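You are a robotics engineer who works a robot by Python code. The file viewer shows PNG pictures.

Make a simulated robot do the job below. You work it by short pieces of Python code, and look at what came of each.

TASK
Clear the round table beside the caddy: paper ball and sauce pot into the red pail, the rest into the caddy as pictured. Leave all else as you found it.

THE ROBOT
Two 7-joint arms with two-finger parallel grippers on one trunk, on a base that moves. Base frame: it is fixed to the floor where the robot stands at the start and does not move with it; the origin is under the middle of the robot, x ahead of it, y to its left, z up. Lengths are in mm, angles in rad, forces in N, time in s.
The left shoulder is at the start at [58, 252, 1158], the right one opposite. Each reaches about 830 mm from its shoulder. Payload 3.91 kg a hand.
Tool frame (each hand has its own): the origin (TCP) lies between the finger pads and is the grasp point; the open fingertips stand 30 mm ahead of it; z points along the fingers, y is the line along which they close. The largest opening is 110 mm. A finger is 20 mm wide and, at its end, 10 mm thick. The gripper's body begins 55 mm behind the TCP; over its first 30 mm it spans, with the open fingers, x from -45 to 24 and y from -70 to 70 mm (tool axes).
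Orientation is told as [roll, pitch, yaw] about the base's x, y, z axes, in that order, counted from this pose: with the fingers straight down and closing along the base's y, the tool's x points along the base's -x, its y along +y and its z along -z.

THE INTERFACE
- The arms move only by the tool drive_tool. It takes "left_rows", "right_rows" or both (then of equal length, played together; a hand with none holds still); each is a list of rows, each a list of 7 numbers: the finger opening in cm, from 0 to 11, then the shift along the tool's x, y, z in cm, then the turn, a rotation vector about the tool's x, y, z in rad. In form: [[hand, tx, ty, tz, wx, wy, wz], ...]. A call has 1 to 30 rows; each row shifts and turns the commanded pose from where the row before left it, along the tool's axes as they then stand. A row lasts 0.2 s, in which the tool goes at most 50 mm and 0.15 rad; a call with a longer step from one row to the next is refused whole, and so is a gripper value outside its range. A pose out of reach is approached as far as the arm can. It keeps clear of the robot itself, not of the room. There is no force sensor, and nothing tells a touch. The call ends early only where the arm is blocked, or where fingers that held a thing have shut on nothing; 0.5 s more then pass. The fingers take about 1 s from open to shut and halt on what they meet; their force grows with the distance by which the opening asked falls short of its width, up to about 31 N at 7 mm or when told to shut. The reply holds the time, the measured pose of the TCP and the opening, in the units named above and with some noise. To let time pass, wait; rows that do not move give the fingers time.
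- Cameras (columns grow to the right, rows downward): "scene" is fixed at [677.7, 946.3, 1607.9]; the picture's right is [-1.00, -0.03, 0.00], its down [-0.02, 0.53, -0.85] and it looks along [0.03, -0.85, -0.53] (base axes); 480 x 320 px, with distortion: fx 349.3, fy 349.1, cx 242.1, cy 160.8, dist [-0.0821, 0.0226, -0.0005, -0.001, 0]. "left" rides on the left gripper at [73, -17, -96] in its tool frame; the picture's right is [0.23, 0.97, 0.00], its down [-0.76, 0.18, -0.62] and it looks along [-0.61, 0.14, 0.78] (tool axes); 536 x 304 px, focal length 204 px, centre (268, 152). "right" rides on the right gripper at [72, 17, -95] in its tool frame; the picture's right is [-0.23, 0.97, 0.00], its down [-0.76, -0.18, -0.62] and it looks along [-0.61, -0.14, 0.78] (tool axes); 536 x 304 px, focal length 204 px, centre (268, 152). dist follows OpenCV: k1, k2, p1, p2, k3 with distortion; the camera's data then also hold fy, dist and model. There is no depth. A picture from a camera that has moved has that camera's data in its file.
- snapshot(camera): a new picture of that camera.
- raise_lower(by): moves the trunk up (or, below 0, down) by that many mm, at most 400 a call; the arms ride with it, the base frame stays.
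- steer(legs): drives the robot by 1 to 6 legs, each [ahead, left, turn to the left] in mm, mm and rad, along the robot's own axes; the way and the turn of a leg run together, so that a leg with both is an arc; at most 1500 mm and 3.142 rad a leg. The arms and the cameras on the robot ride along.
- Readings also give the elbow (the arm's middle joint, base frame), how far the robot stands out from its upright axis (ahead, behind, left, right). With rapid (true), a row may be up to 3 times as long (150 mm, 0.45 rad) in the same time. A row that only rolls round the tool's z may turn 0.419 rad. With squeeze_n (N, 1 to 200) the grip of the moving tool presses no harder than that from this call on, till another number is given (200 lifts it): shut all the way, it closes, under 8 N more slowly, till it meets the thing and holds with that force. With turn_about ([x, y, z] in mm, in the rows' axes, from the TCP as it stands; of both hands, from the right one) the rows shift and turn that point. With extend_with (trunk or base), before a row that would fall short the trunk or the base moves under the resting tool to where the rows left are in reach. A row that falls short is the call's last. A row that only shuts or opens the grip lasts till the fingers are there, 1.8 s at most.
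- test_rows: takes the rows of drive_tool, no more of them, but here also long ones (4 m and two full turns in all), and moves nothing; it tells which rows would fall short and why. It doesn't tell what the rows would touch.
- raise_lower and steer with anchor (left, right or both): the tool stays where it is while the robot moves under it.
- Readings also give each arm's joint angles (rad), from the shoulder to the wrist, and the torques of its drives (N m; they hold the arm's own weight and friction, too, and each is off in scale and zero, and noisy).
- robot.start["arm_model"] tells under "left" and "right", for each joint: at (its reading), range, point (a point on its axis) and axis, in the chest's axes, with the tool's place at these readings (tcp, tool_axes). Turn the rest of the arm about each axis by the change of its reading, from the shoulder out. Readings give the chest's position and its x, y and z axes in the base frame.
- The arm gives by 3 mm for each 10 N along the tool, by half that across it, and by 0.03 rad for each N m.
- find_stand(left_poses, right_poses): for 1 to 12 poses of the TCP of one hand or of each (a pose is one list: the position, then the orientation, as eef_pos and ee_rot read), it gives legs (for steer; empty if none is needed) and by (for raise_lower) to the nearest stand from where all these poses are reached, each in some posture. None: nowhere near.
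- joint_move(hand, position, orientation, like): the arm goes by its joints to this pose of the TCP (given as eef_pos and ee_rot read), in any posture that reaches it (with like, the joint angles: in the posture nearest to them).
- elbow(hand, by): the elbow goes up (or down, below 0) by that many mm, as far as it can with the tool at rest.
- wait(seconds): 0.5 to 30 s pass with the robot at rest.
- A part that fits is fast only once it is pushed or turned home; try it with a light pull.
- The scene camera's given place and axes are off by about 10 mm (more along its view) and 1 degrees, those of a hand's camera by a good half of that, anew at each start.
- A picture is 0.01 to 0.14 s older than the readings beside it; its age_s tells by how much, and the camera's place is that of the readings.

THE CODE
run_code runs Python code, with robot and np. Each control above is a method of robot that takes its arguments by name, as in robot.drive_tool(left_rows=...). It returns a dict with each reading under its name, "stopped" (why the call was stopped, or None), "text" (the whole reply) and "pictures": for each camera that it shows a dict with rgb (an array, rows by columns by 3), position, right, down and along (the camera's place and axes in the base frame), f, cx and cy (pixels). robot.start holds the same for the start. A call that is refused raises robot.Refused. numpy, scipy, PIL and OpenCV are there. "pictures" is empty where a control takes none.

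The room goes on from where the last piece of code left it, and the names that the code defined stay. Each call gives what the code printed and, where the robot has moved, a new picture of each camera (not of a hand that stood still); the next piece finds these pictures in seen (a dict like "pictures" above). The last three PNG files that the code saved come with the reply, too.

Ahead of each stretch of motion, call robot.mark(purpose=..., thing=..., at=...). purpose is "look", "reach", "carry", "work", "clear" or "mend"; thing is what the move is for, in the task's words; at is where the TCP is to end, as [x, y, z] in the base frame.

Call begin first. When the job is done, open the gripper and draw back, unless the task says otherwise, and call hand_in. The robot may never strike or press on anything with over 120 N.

Request:
begin()

```text
The code runs in /workdir/runs/start0.
time: 0.0
left_eef_pos: [432.0, -29.1, 1261.2]
left_ee_rot: [0.0, 0.001, 0.0]
left_finger_gap: 109.7
left_joint angles: [2.51, 0.058, -1.332, 1.274, -1.131, 1.944, -1.777]
left_joint torques: [15.2, 3.14, 7.47, -2.5, 0.11, 0.13, -0.22]
left_elbow: [346.3, 242.1, 1328.2]
right_eef_pos: [312.1, -352.8, 1320.9]
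right_ee_rot: [0.0, -0.002, -0.002]
right_finger_gap: 109.8
right_joint angles: [0.478, 2.258, 0.635, 1.794, -0.684, 1.92, -2.529]
right_joint torques: [6.28, 9.37, 5.51, -4.22, -0.08, -0.04, 0.17]
right_elbow: [73.0, -499.0, 1383.1]
trunk travel left (down, up): [-420.0, 94.0]
robot x, y, heading: [2.5, -0.8, -0.003]
stands out: [476.0, 282.0, 315.0, 579.0]
chest position: [39.4, 1.4, 1167.2]
chest axes: [[0.9087, 0.0, -0.4174], [0.0, 1.0, 0.0], [0.4174, 0.0, 0.9087]]
at 0 s; pictures: scene, right, left
```

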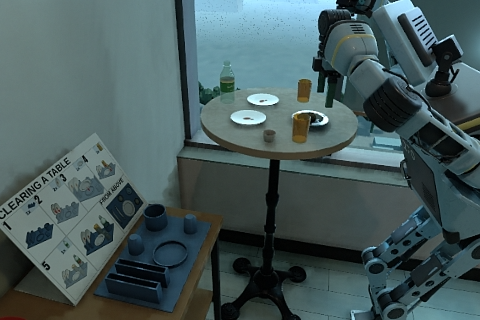

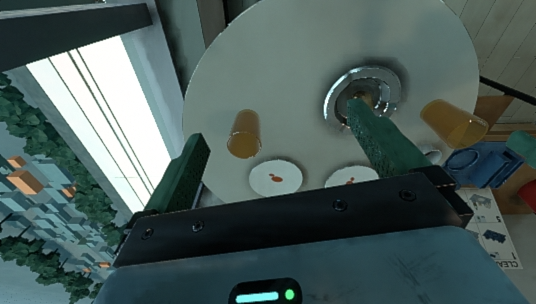

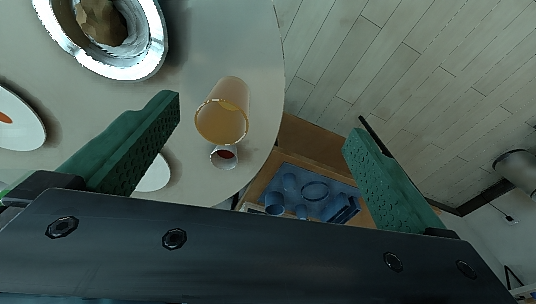

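```python
from PIL import Image
import cv2, os
print(robot.start.keys())
P=robot.start['pictures']
for k,p in P.items():
    print(k,{a:(b if a!='rgb' else b.shape) for a,b in p.items()})
print(robot.start['arm_model'])
def up(p,box,s,name):
    im=Image.fromarray(p['rgb'] if isinstance(p,dict) else p).crop(box); im=im.resize((int(im.width*s),int(im.height*s)),Image.BICUBIC); im.save(name)
up(P['scene'],(0,120,240,320),5,'a.png')
up(P['scene'],(180,40,380,180),6,'b.png')
up(P['left'],(180,100,400,250),5,'c.png')
```

```text
dict_keys(['stopped', 'text', 'time', 'left_eef_pos', 'left_ee_rot', 'left_finger_gap', 'left_joint angles', 'left_joint torques', 'left_elbow', 'right_eef_pos', 'right_ee_rot', 'right_finger_gap', 'right_joint angles', 'right_joint torques', 'right_elbow', 'trunk travel left (down, up)', 'robot x, y, heading', 'stands out', 'chest position', 'chest axes', 'pictures', 'arm_model'])
scene {'position': array([ 677.7,  946.3, 1607.9]), 'right': array([-0.9996, -0.0297,  0.    ]), 'down': array([-0.0157,  0.5273, -0.8495]), 'along': array([ 0.0252, -0.8491, -0.5276]), 'f': 349.3, 'cx': 242.1, 'cy': 160.8, 'fy': 349.1, 'dist': array([-0.0821,  0.0226, -0.0005, -0.001 ,  0.    ]), 'model': 'radial', 'age_s': 0.094, 'rgb': (320, 480, 3)}
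right {'position': array([ 242.3, -334.8, 1415.8]), 'right': array([2.286e-01, 9.735e-01, 8.000e-04]), 'down': array([ 0.7595, -0.1789,  0.6255]), 'along': array([ 0.609 , -0.1423, -0.7802]), 'f': 204.2, 'cx': 268.0, 'cy': 152.0, 'age_s': 0.037, 'rgb': (304, 536, 3)}
left {'position': array([ 357.3,  -44.5, 1355.7]), 'right': array([-0.2287,  0.9735, -0.0019]), 'down': array([0.7616, 0.1801, 0.6225]), 'along': array([ 0.6064,  0.1409, -0.7826]), 'f': 204.2, 'cx': 268.0, 'cy': 152.0, 'age_s': 0.04, 'rgb': (304, 536, 3)}
{'left': {'at': [2.50909, 0.0569, -1.33221, 1.27426, -1.13132, 1.94377, -1.7764], 'range': [[-1.15192, 2.96706], [-0.40143, 2.56563], [-2.56563, 2.56563], [0.03491, 2.51327], [-2.86234, 2.86234], [-2.00713, 2.00713], [-3.00197, 3.00197]], 'point': [[20.0, 182.0, 0.0], [20.0, 252.0, 0.0], [78.9, 257.7, 80.4], [211.7, 241.8, 273.5], [232.1, 162.4, 335.4], [236.6, -28.0, 421.4], [259.6, -28.0, 371.4]], 'axis': [[0.0, -1.0, 0.0], [-0.8065, 0.0, 0.5912], [-0.5902, -0.0568, -0.8052], [0.7916, -0.236, -0.5636], [-0.0214, 0.9111, -0.4115], [0.8894, 0.2054, 0.4084], [-0.4174, 0.0007, 0.9087]], 'slides': [False, False, False, False, False, False, False], 'tcp': [315.9, -28.1, 248.8], 'tool_axes': [[-0.9087, -0.0013, -0.4174], [-0.0009, 1.0, -0.0011], [0.4174, -0.0007, -0.9087]]}, 'right': {'at': [0.47805, 2.25776, 0.63582, 1.79385, -0.68434, 1.92073, -2.52968], 'range': [[-1.15192, 2.96706], [-0.40143, 2.56563], [-2.56563, 2.56563], [0.03491, 2.51327], [-2.86234, 2.86234], [-2.00713, 2.00713], [-3.00197, 3.00197]], 'point': [[20.0, -182.0, 0.0], [20.0, -252.0, 0.0], [-9.1, -329.2, 56.2], [-62.0, -498.0, 210.7], [-12.6, -465.2, 294.7], [103.4, -352.8, 427.1], [126.4, -352.7, 377.2]], 'axis': [[0.0, -1.0, 0.0], [-0.8879, 0.0, -0.4601], [-0.2918, -0.7732, 0.563], [-0.8135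, 0.5102, 0.2791], [0.5552, 0.5384, 0.634], [-0.5208, 0.8193, -0.2396], [0.4189, 0.0007, -0.908]], 'slides': [False, False, False, False, False, False, False], 'tcp': [182.9, -352.6, 254.6], 'tool_axes': [[-0.908, 0.0014, -0.4189], [0.001, 1.0, 0.0012], [0.4189, 0.0007, -0.908]]}}
at 0 s; pictures: a.png, b.png, c.png
```

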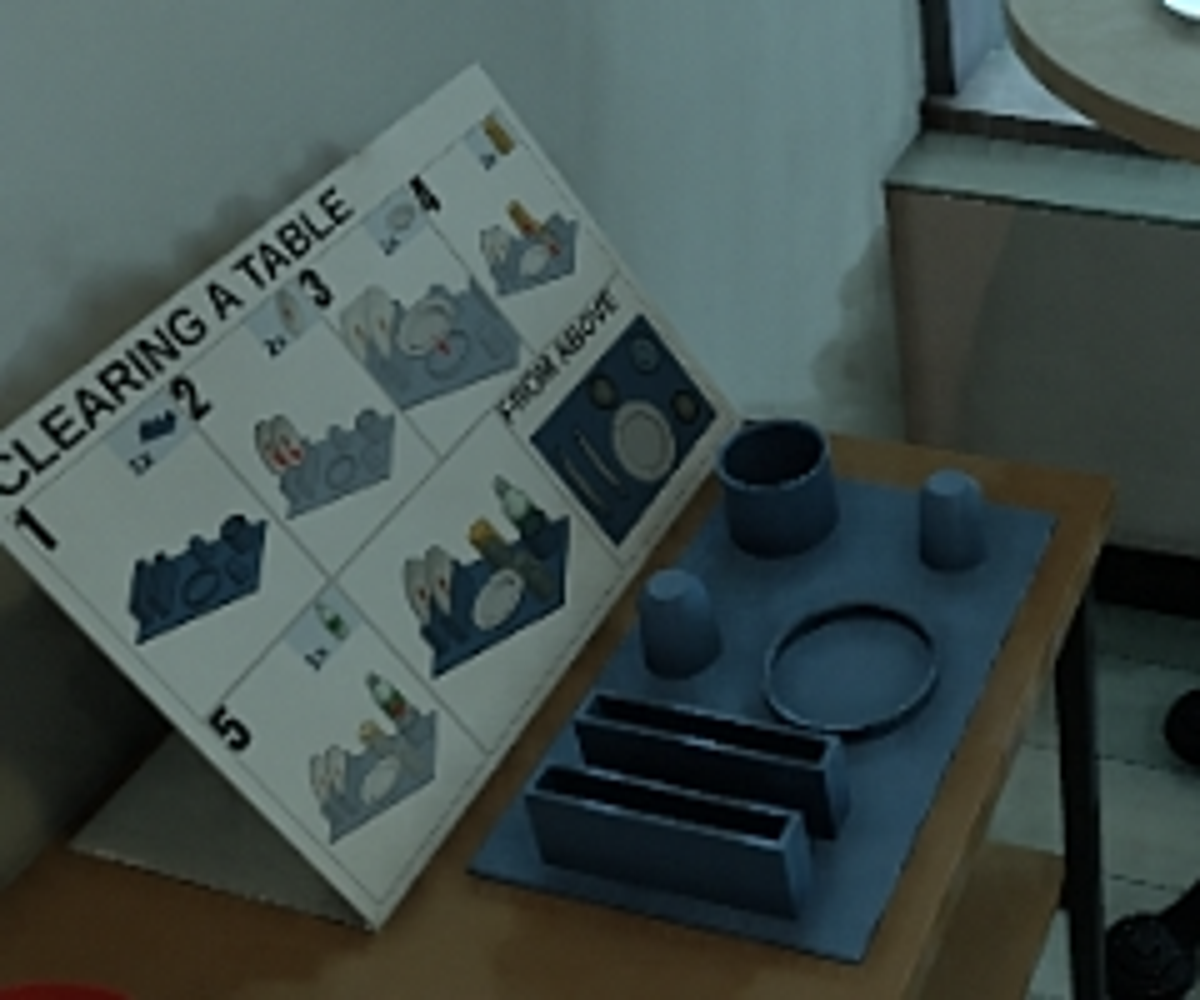

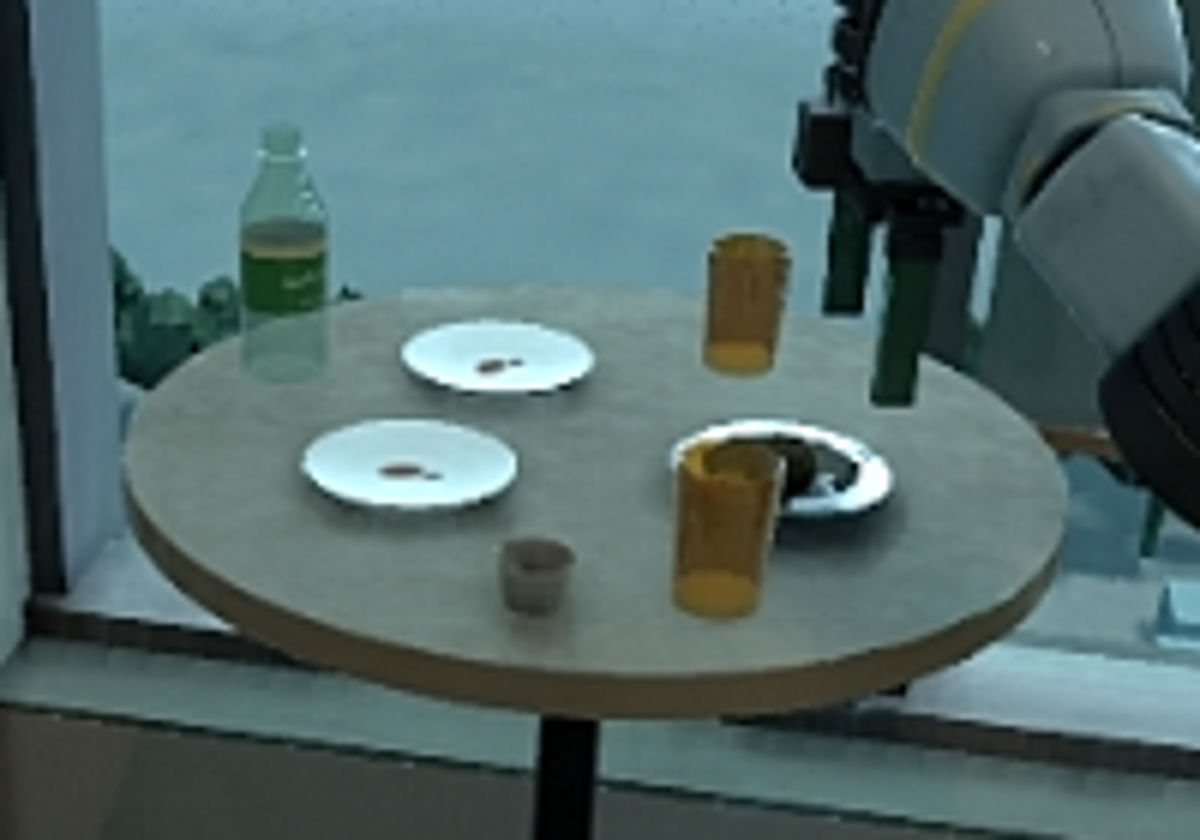

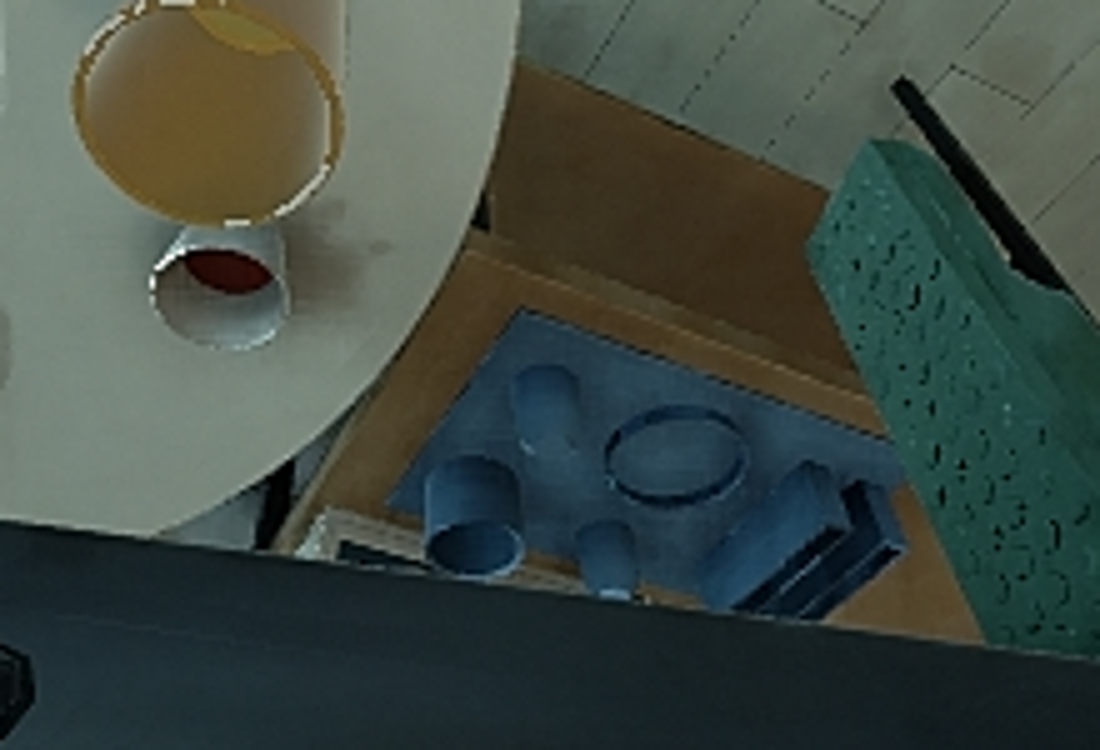

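```python
def snap(cam,n=6):
    ims=[]
    for i in range(n):
        r=robot.snapshot(camera=cam); p=r['pictures'][cam]; ims.append(p['rgb'].astype(np.float32))
    p=dict(p); p['rgb']=np.clip(np.mean(ims,0),0,255).astype(np.uint8); p['f32']=np.mean(ims,0); p['r']=r
    return p
S0=snap('scene',12); L0=snap('left',6); R0=snap('right',6)
print(S0['r']['text'])
src=np.float32([[-12,97+120-5],[95.5,133],[149,204],[75,305.5]])
src=np.float32([[-18,217],[95.5,133],[149,204],[75,305.5]])
H=cv2.getPerspectiveTransform(src,np.float32([[0,0],[1400,0],[1400,1000],[0,1000]]))
w=cv2.warpPerspective(S0['f32'],H,(1400,1000),flags=cv2.INTER_CUBIC)
Image.fromarray(np.clip(w*2,0,255).astype(np.uint8)).save('a.png')
up(R0,(160,0,536,304),3.5,'b.png')
up(L0,(0,0,536,304),2.6,'c.png')
```

```text
taken
at 0 s; pictures: a.png, b.png, c.png
```

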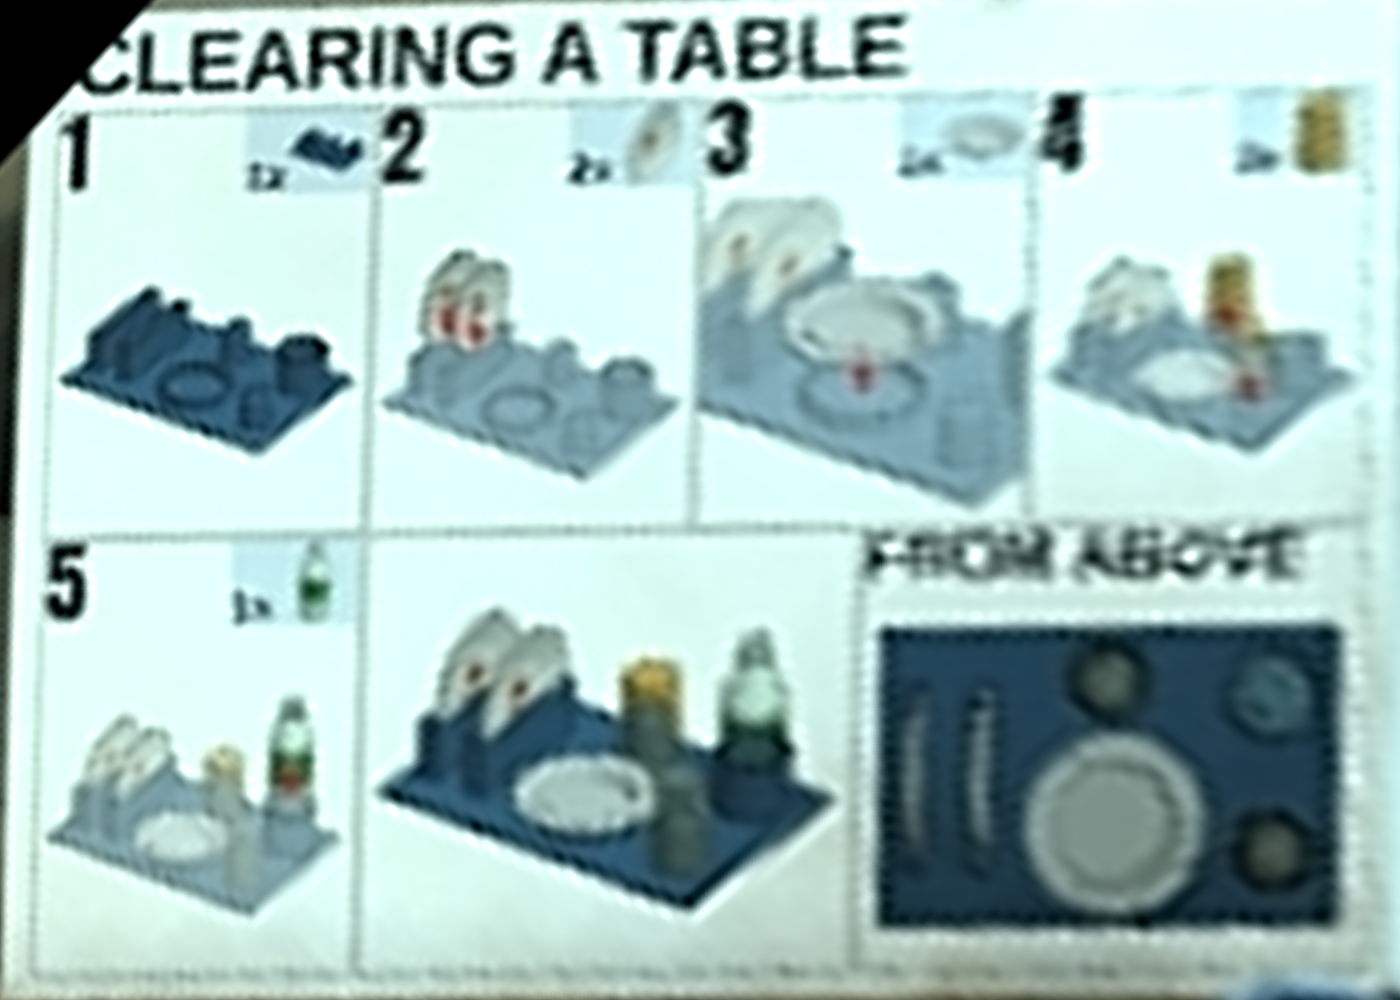

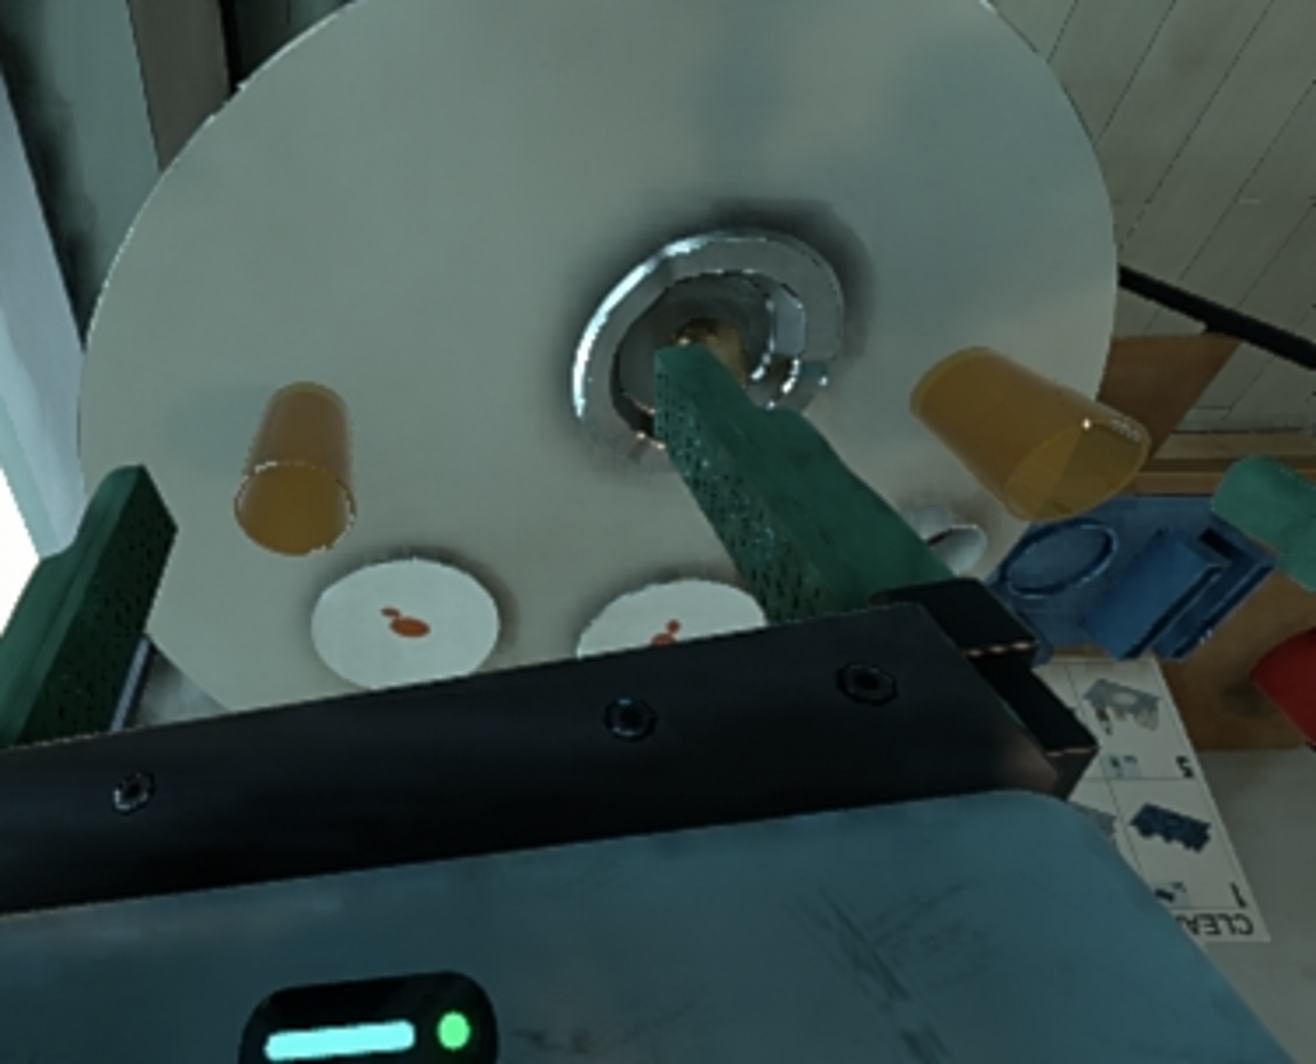

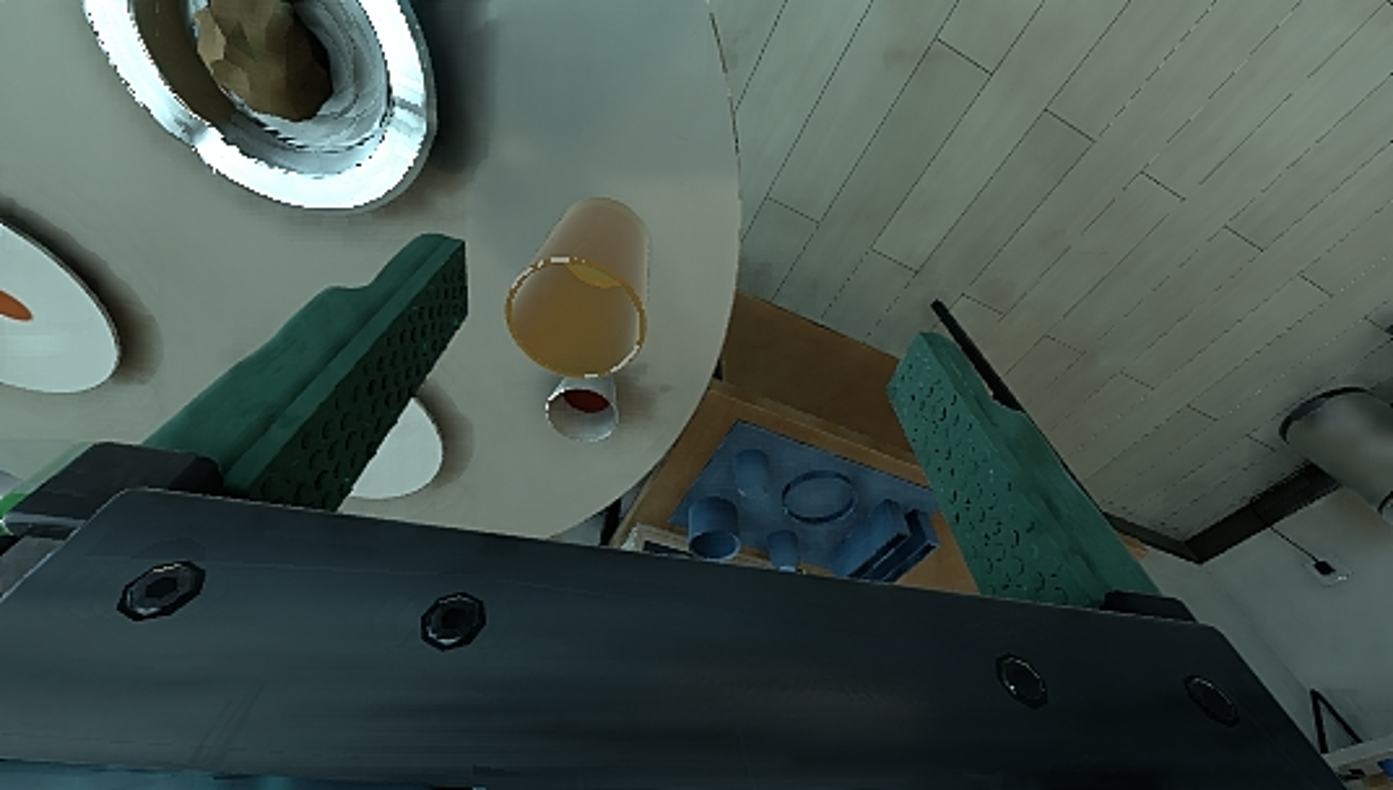

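```python
from scipy.spatial.transform import Rotation as Rot
from scipy.optimize import least_squares
np.set_printoptions(precision=2,suppress=True,linewidth=160)
def camR(p):
    M=np.stack([p['right'],p['down'],p['along']],1); U,s,V=np.linalg.svd(M); return U@V
def K_(p): return np.array([[p['f'],0,p['cx']],[0,p.get('fy',p['f']),p['cy']],[0,0,1.]])
def ray(p,uv):
    uv=np.array(uv,float).reshape(-1,1,2)
    n=cv2.undistortPoints(uv,K_(p),np.array(p.get('dist',np.zeros(5)),float)).reshape(-1,2)
    d=np.c_[n,np.ones(len(n))]@camR(p).T
    d/=np.linalg.norm(d,axis=1,keepdims=True)
    return d.squeeze()
def proj(p,X):
    X=np.array(X,float).reshape(-1,3); c=(X-p['position'])@camR(p)
    if 'dist' in p:
        uv,_=cv2.projectPoints(c,np.zeros(3),np.zeros(3),K_(p),np.array(p['dist'],float)); return uv.reshape(-1,2).squeeze()
    return (c[:,:2]/c[:,2:]*p['f']+[p['cx'],p['cy']]).squeeze()
def onz(p,uv,z):
    d=ray(p,uv).reshape(-1,3); t=(z-p['position'][2])/d[:,2]; return (p['position']+d*t[:,None]).squeeze()
def tri(*obs):
    A=np.zeros((3,3));b=np.zeros(3)
    for p,uv in obs:
        d=ray(p,uv);M=np.eye(3)-np.outer(d,d);A+=M;b+=M@p['position']
    X=np.linalg.solve(A,b); return X,[np.round(proj(p,X)-uv,1) for p,uv in obs]
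s=lambda x,y:((x+.5)/6+180-.5,(y+.5)/6+40-.5)
r_=lambda x,y:((x+.5)/3.5+160-.5,(y+.5)/3.5-.5)
l_=lambda x,y:((x+.5)/2.6-.5,(y+.5)/2.6-.5)
print('cupA top',tri((S0,s(730,463)),(L0,l_(576,317)),(R0,r_(1076,467))))
print('cupA bot',tri((S0,s(717,595)),(L0,l_(603,242)),(R0,r_(965,392))))
print('cupB top',tri((S0,s(749,250)),(R0,r_(295,508))))
print('cupB bot',tri((S0,s(738,358)),(R0,r_(307,418))))
print('pot top',tri((S0,s(537,553)),(L0,l_(582,415))))
print('plate far stain',tri((S0,s(490,367)),(R0,r_(409,626))))
print('plate near stain',tri((S0,s(401,470)),(R0,r_(664,641))))
sa=lambda x,y:((x+.5)/5-.5,(y+.5)/5+120-.5)
lc=lambda x,y:((x+.5)/5+180-.5,(y+.5)/5+100-.5)
print('caddy corner',tri((S0,sa(1056,514)),(L0,lc(523,308))))
print('table corner',tri((S0,sa(1113,481)),(L0,lc(468,248))))
print('ring',tri((S0,sa(851,664)),(L0,lc(677,460)),(R0,r_(1058,560))))
print('holder top',tri((S0,sa(774,455)),(L0,lc(475,550))))
```

```text
cupA top (array([ 503.45,  -69.16, 1138.09]), [array([5.1, 2. ]), array([1.2, 7.5]), array([-6.9,  5.1])])
cupA bot (array([ 502.47,  -69.29, 1059.09]), [array([5.3, 1.8]), array([-0.2,  8.6]), array([-4.8,  3. ])])
cupB top (array([ 454.97, -430.72, 1129.3 ]), [array([2.2, 2.2]), array([-1. ,  6.9])])
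cupB bot (array([ 451.83, -429.88, 1050.23]), [array([3.1, 2.3]), array([-0.9,  7.8])])
pot top (array([ 614.13,  -71.3 , 1081.8 ]), [array([1.7, 1.9]), array([-2.5,  4. ])])
plate far stain (array([ 631.5 , -404.87, 1051.61]), [array([1.7, 2.2]), array([-0.6,  4.4])])
plate near stain (array([ 688.05, -221.49, 1056.76]), [array([2.3, 2.7]), array([-0.6,  4.9])])
caddy corner (array([794.53, 107.02, 842.51]), [array([2.7, 2.4]), array([-1.8,  2.9])])
table corner (array([761.6 ,  60.71, 831.55]), [array([2.6, 2.2]), array([-1.9,  3. ])])
ring (array([895.47, 253.25, 851.73]), [array([3.5, 3.7]), array([-2.1,  0.5]), array([1.4, 2.7])])
holder top (array([971.93, 121.33, 903.1 ]), [array([1. , 1.3]), array([-0.7,  1.2])])
at 0 s; pictures: none, as the robot has not moved
```

```python
R0m=np.diag([-1.,1,-1])
def Rof(rpy): return Rot.from_euler('xyz',rpy).as_matrix()@R0m
def rpy_of(R): return Rot.from_matrix(R@R0m.T).as_euler('xyz')
print(L0['r'].keys())
for h,p in (('left',L0),('right',R0)):
    r=robot.start; T=np.array(r[h+'_eef_pos']); R=Rof(r[h+'_ee_rot'])
    print(h,p['position'],R.T@(p['position']-T),(R.T@camR(p)).T.round(4).tolist())
    im=cv2.resize(np.clip(p['f32']*1.8,0,255).astype(np.uint8),None,fx=4,fy=4,interpolation=cv2.INTER_CUBIC)
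    for sy in(-1,1):
        for x in(-10,10):
            for y,z in((55,30),(65,30),(55,0),(55,-30),(55,-55)):
                u=proj(p,T+R@[x,sy*y,z]); cv2.circle(im,tuple(((u+.5)*4).astype(int)),3,(255,0,0),-1)
        for x in (-45,24):
            u=proj(p,T+R@[x,sy*70,-55]); cv2.circle(im,tuple(((u+.5)*4).astype(int)),3,(255,255,0),-1)
    Image.fromarray(im[280:1100,100:2000]).save(h+'.png')
```

```text
dict_keys(['stopped', 'text', 'taken', 'pictures'])
left [ 357.3  -44.5 1355.7] [ 74.79 -15.4  -94.43] [[0.2287, 0.9735, 0.0021], [-0.761, 0.1801, -0.6233], [-0.6072, 0.1409, 0.782]]
right [ 242.3 -334.8 1415.8] [ 69.65  17.86 -95.04] [[-0.2267, 0.974, -0.0004], [-0.7611, -0.1774, -0.6239], [-0.6078, -0.1411, 0.7815]]
at 0 s; pictures: left.png, right.png
```

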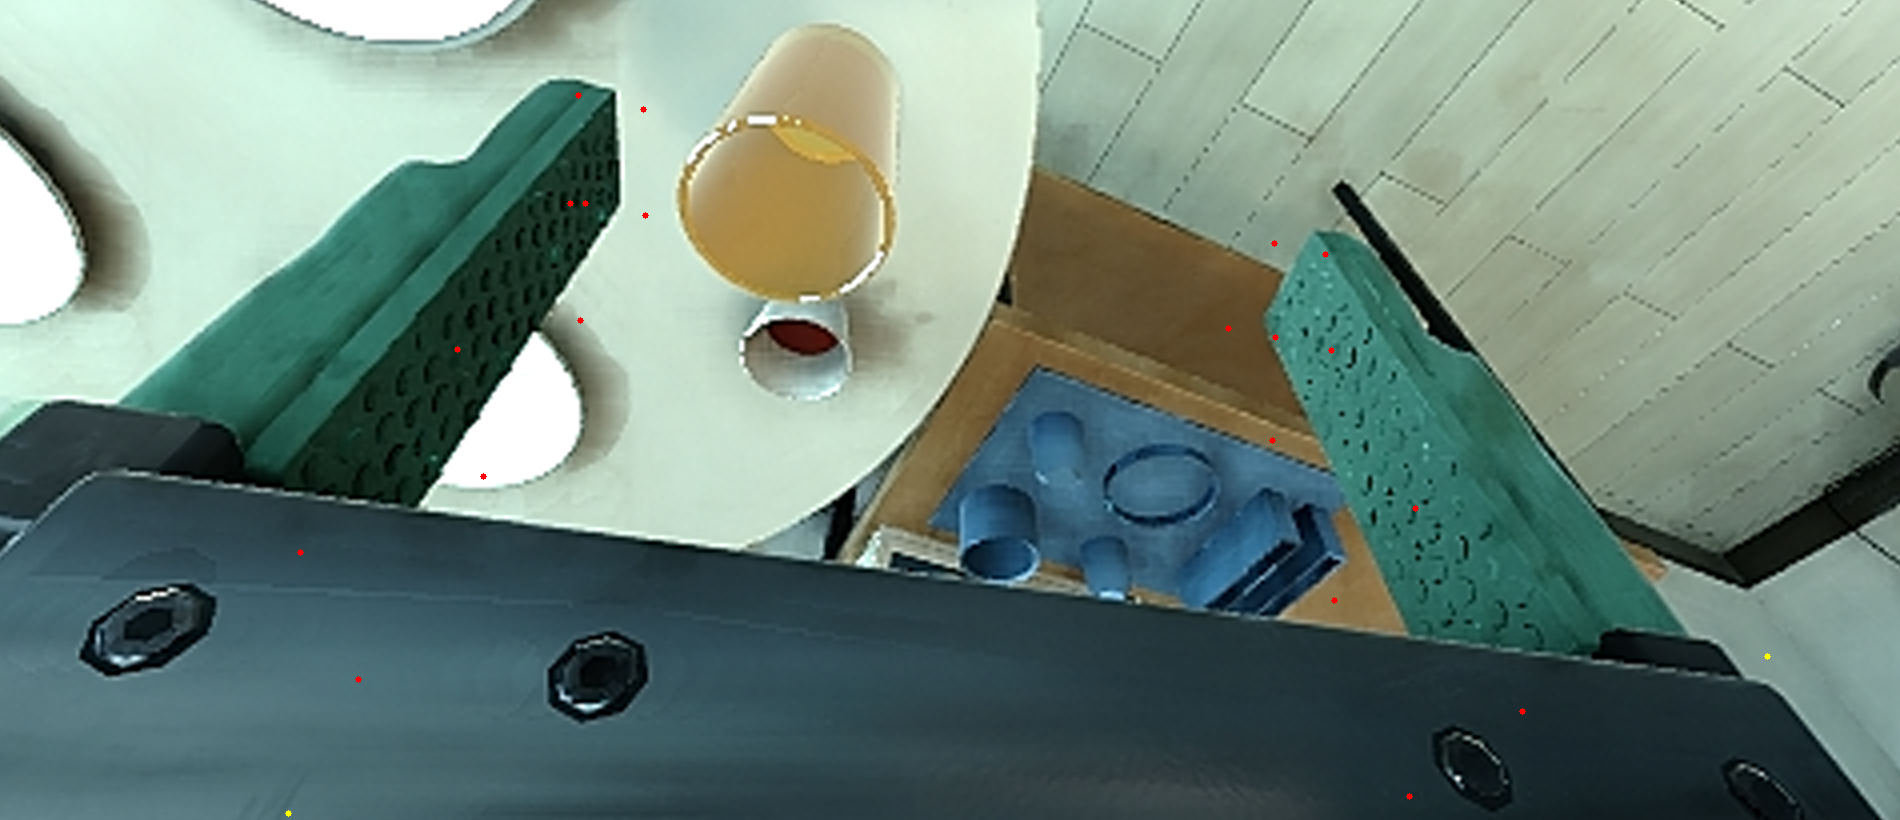

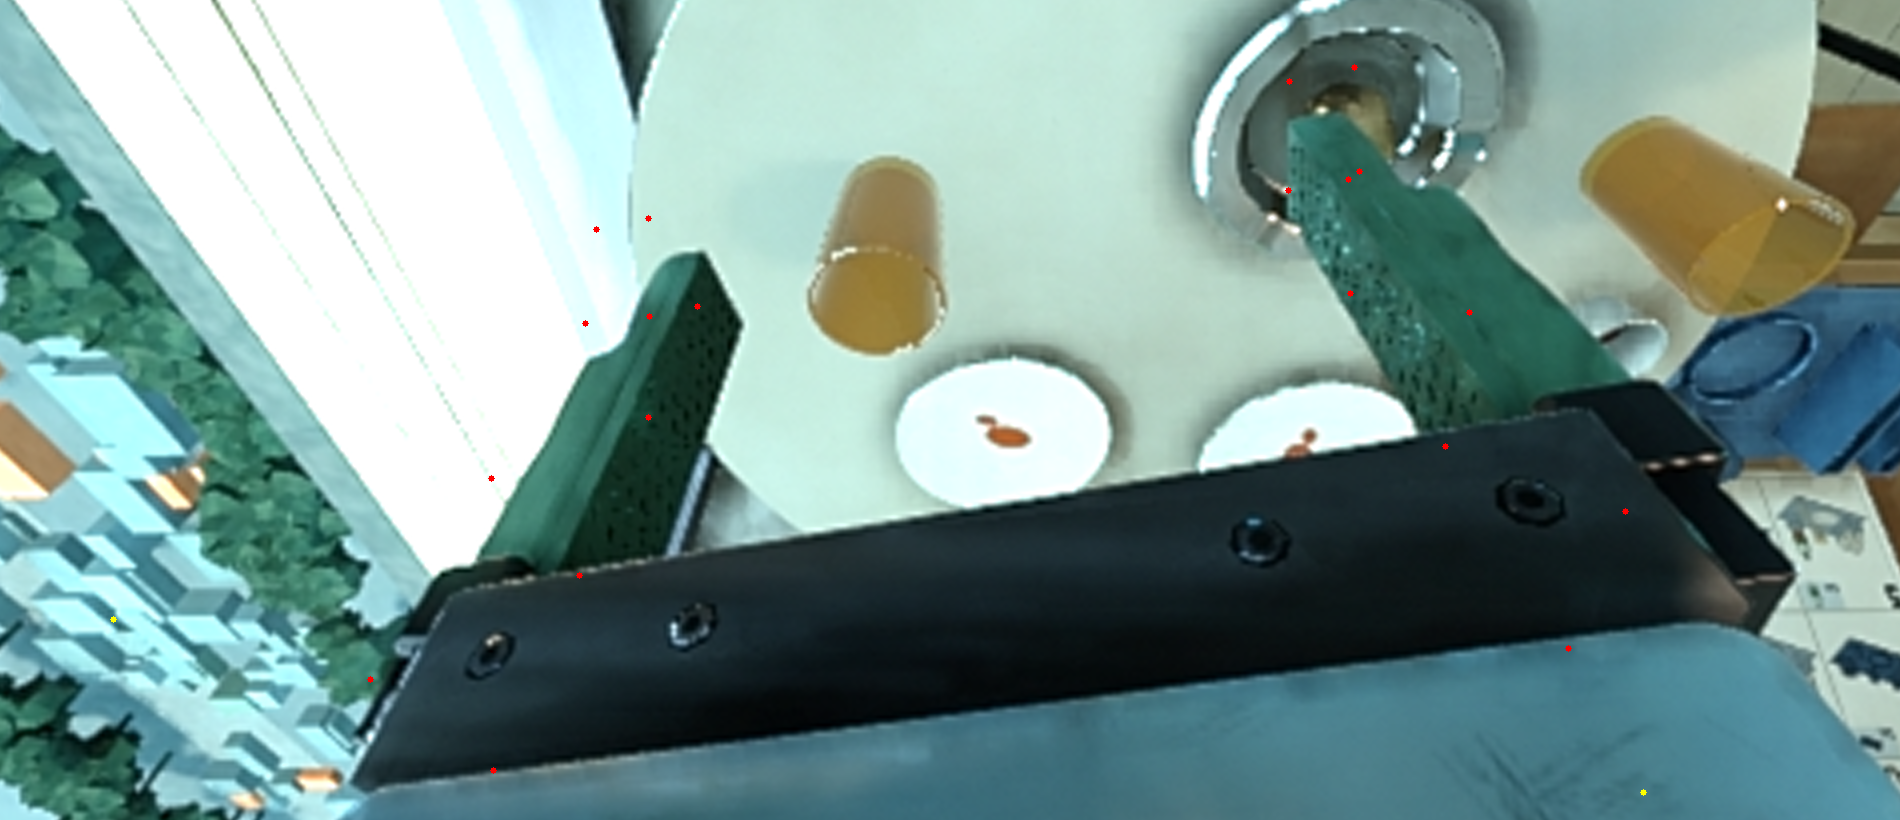

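```python
def view(p,box,sc,name,gain=1.5,gamma=1.0,curves=(),pts=(),grid=10):
    x0,y0,x1,y1=box
    a=p['f32'] if 'f32' in p else p['rgb'].astype(np.float32)
    a=a[y0:y1,x0:x1]
    im=cv2.resize(a,None,fx=sc,fy=sc,interpolation=cv2.INTER_CUBIC)
    im=np.clip(255*(np.clip(im*gain,0,255)/255)**gamma,0,255).astype(np.uint8).copy()
    f=lambda u:(np.array(u)-[x0,y0]+.5)*sc-.5
    if grid:
        for x in range(-(-x0//grid)*grid,x1,grid):
            X=int(round(f([x,0])[0])); cv2.line(im,(X,0),(X,8),(255,255,0),1)
            if x%(2*grid)==0: cv2.putText(im,str(x),(X-14,22),0,.45,(255,255,0),1)
            for y in range(-(-y0//grid)*grid,y1,grid):
                Y=int(round(f([0,y])[1])); cv2.circle(im,(X,Y),1,(255,0,255),-1)
        for y in range(-(-y0//grid)*grid,y1,grid):
            Y=int(round(f([0,y])[1])); cv2.line(im,(0,Y),(8,Y),(255,255,0),1)
            if y%(2*grid)==0: cv2.putText(im,str(y),(10,Y+4),0,.45,(255,255,0),1)
    for c in curves:
        c=np.array(c,float); ok=((c-p['position'])@p['along'])>20
        if ok.sum()<2: continue
        u=f(proj(p,c[ok])); cv2.polylines(im,[np.clip(u*8,-1e6,1e6).astype(np.int32)],False,(255,40,40),1,cv2.LINE_AA,3)
    for X in pts:
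        u=f(proj(p,X)); cv2.circle(im,tuple(np.round(u).astype(int).tolist()),3,(0,255,0),-1)
    Image.fromarray(im).save(name)
view(S0,(195,50,365,170),10,'a.png')
view(S0,(85,190,235,320),10,'b.png',gain=2.2)
view(R0,(400,80,536,280),7,'c.png',gain=2)
```

```text
at 0 s; pictures: a.png, b.png, c.png
```

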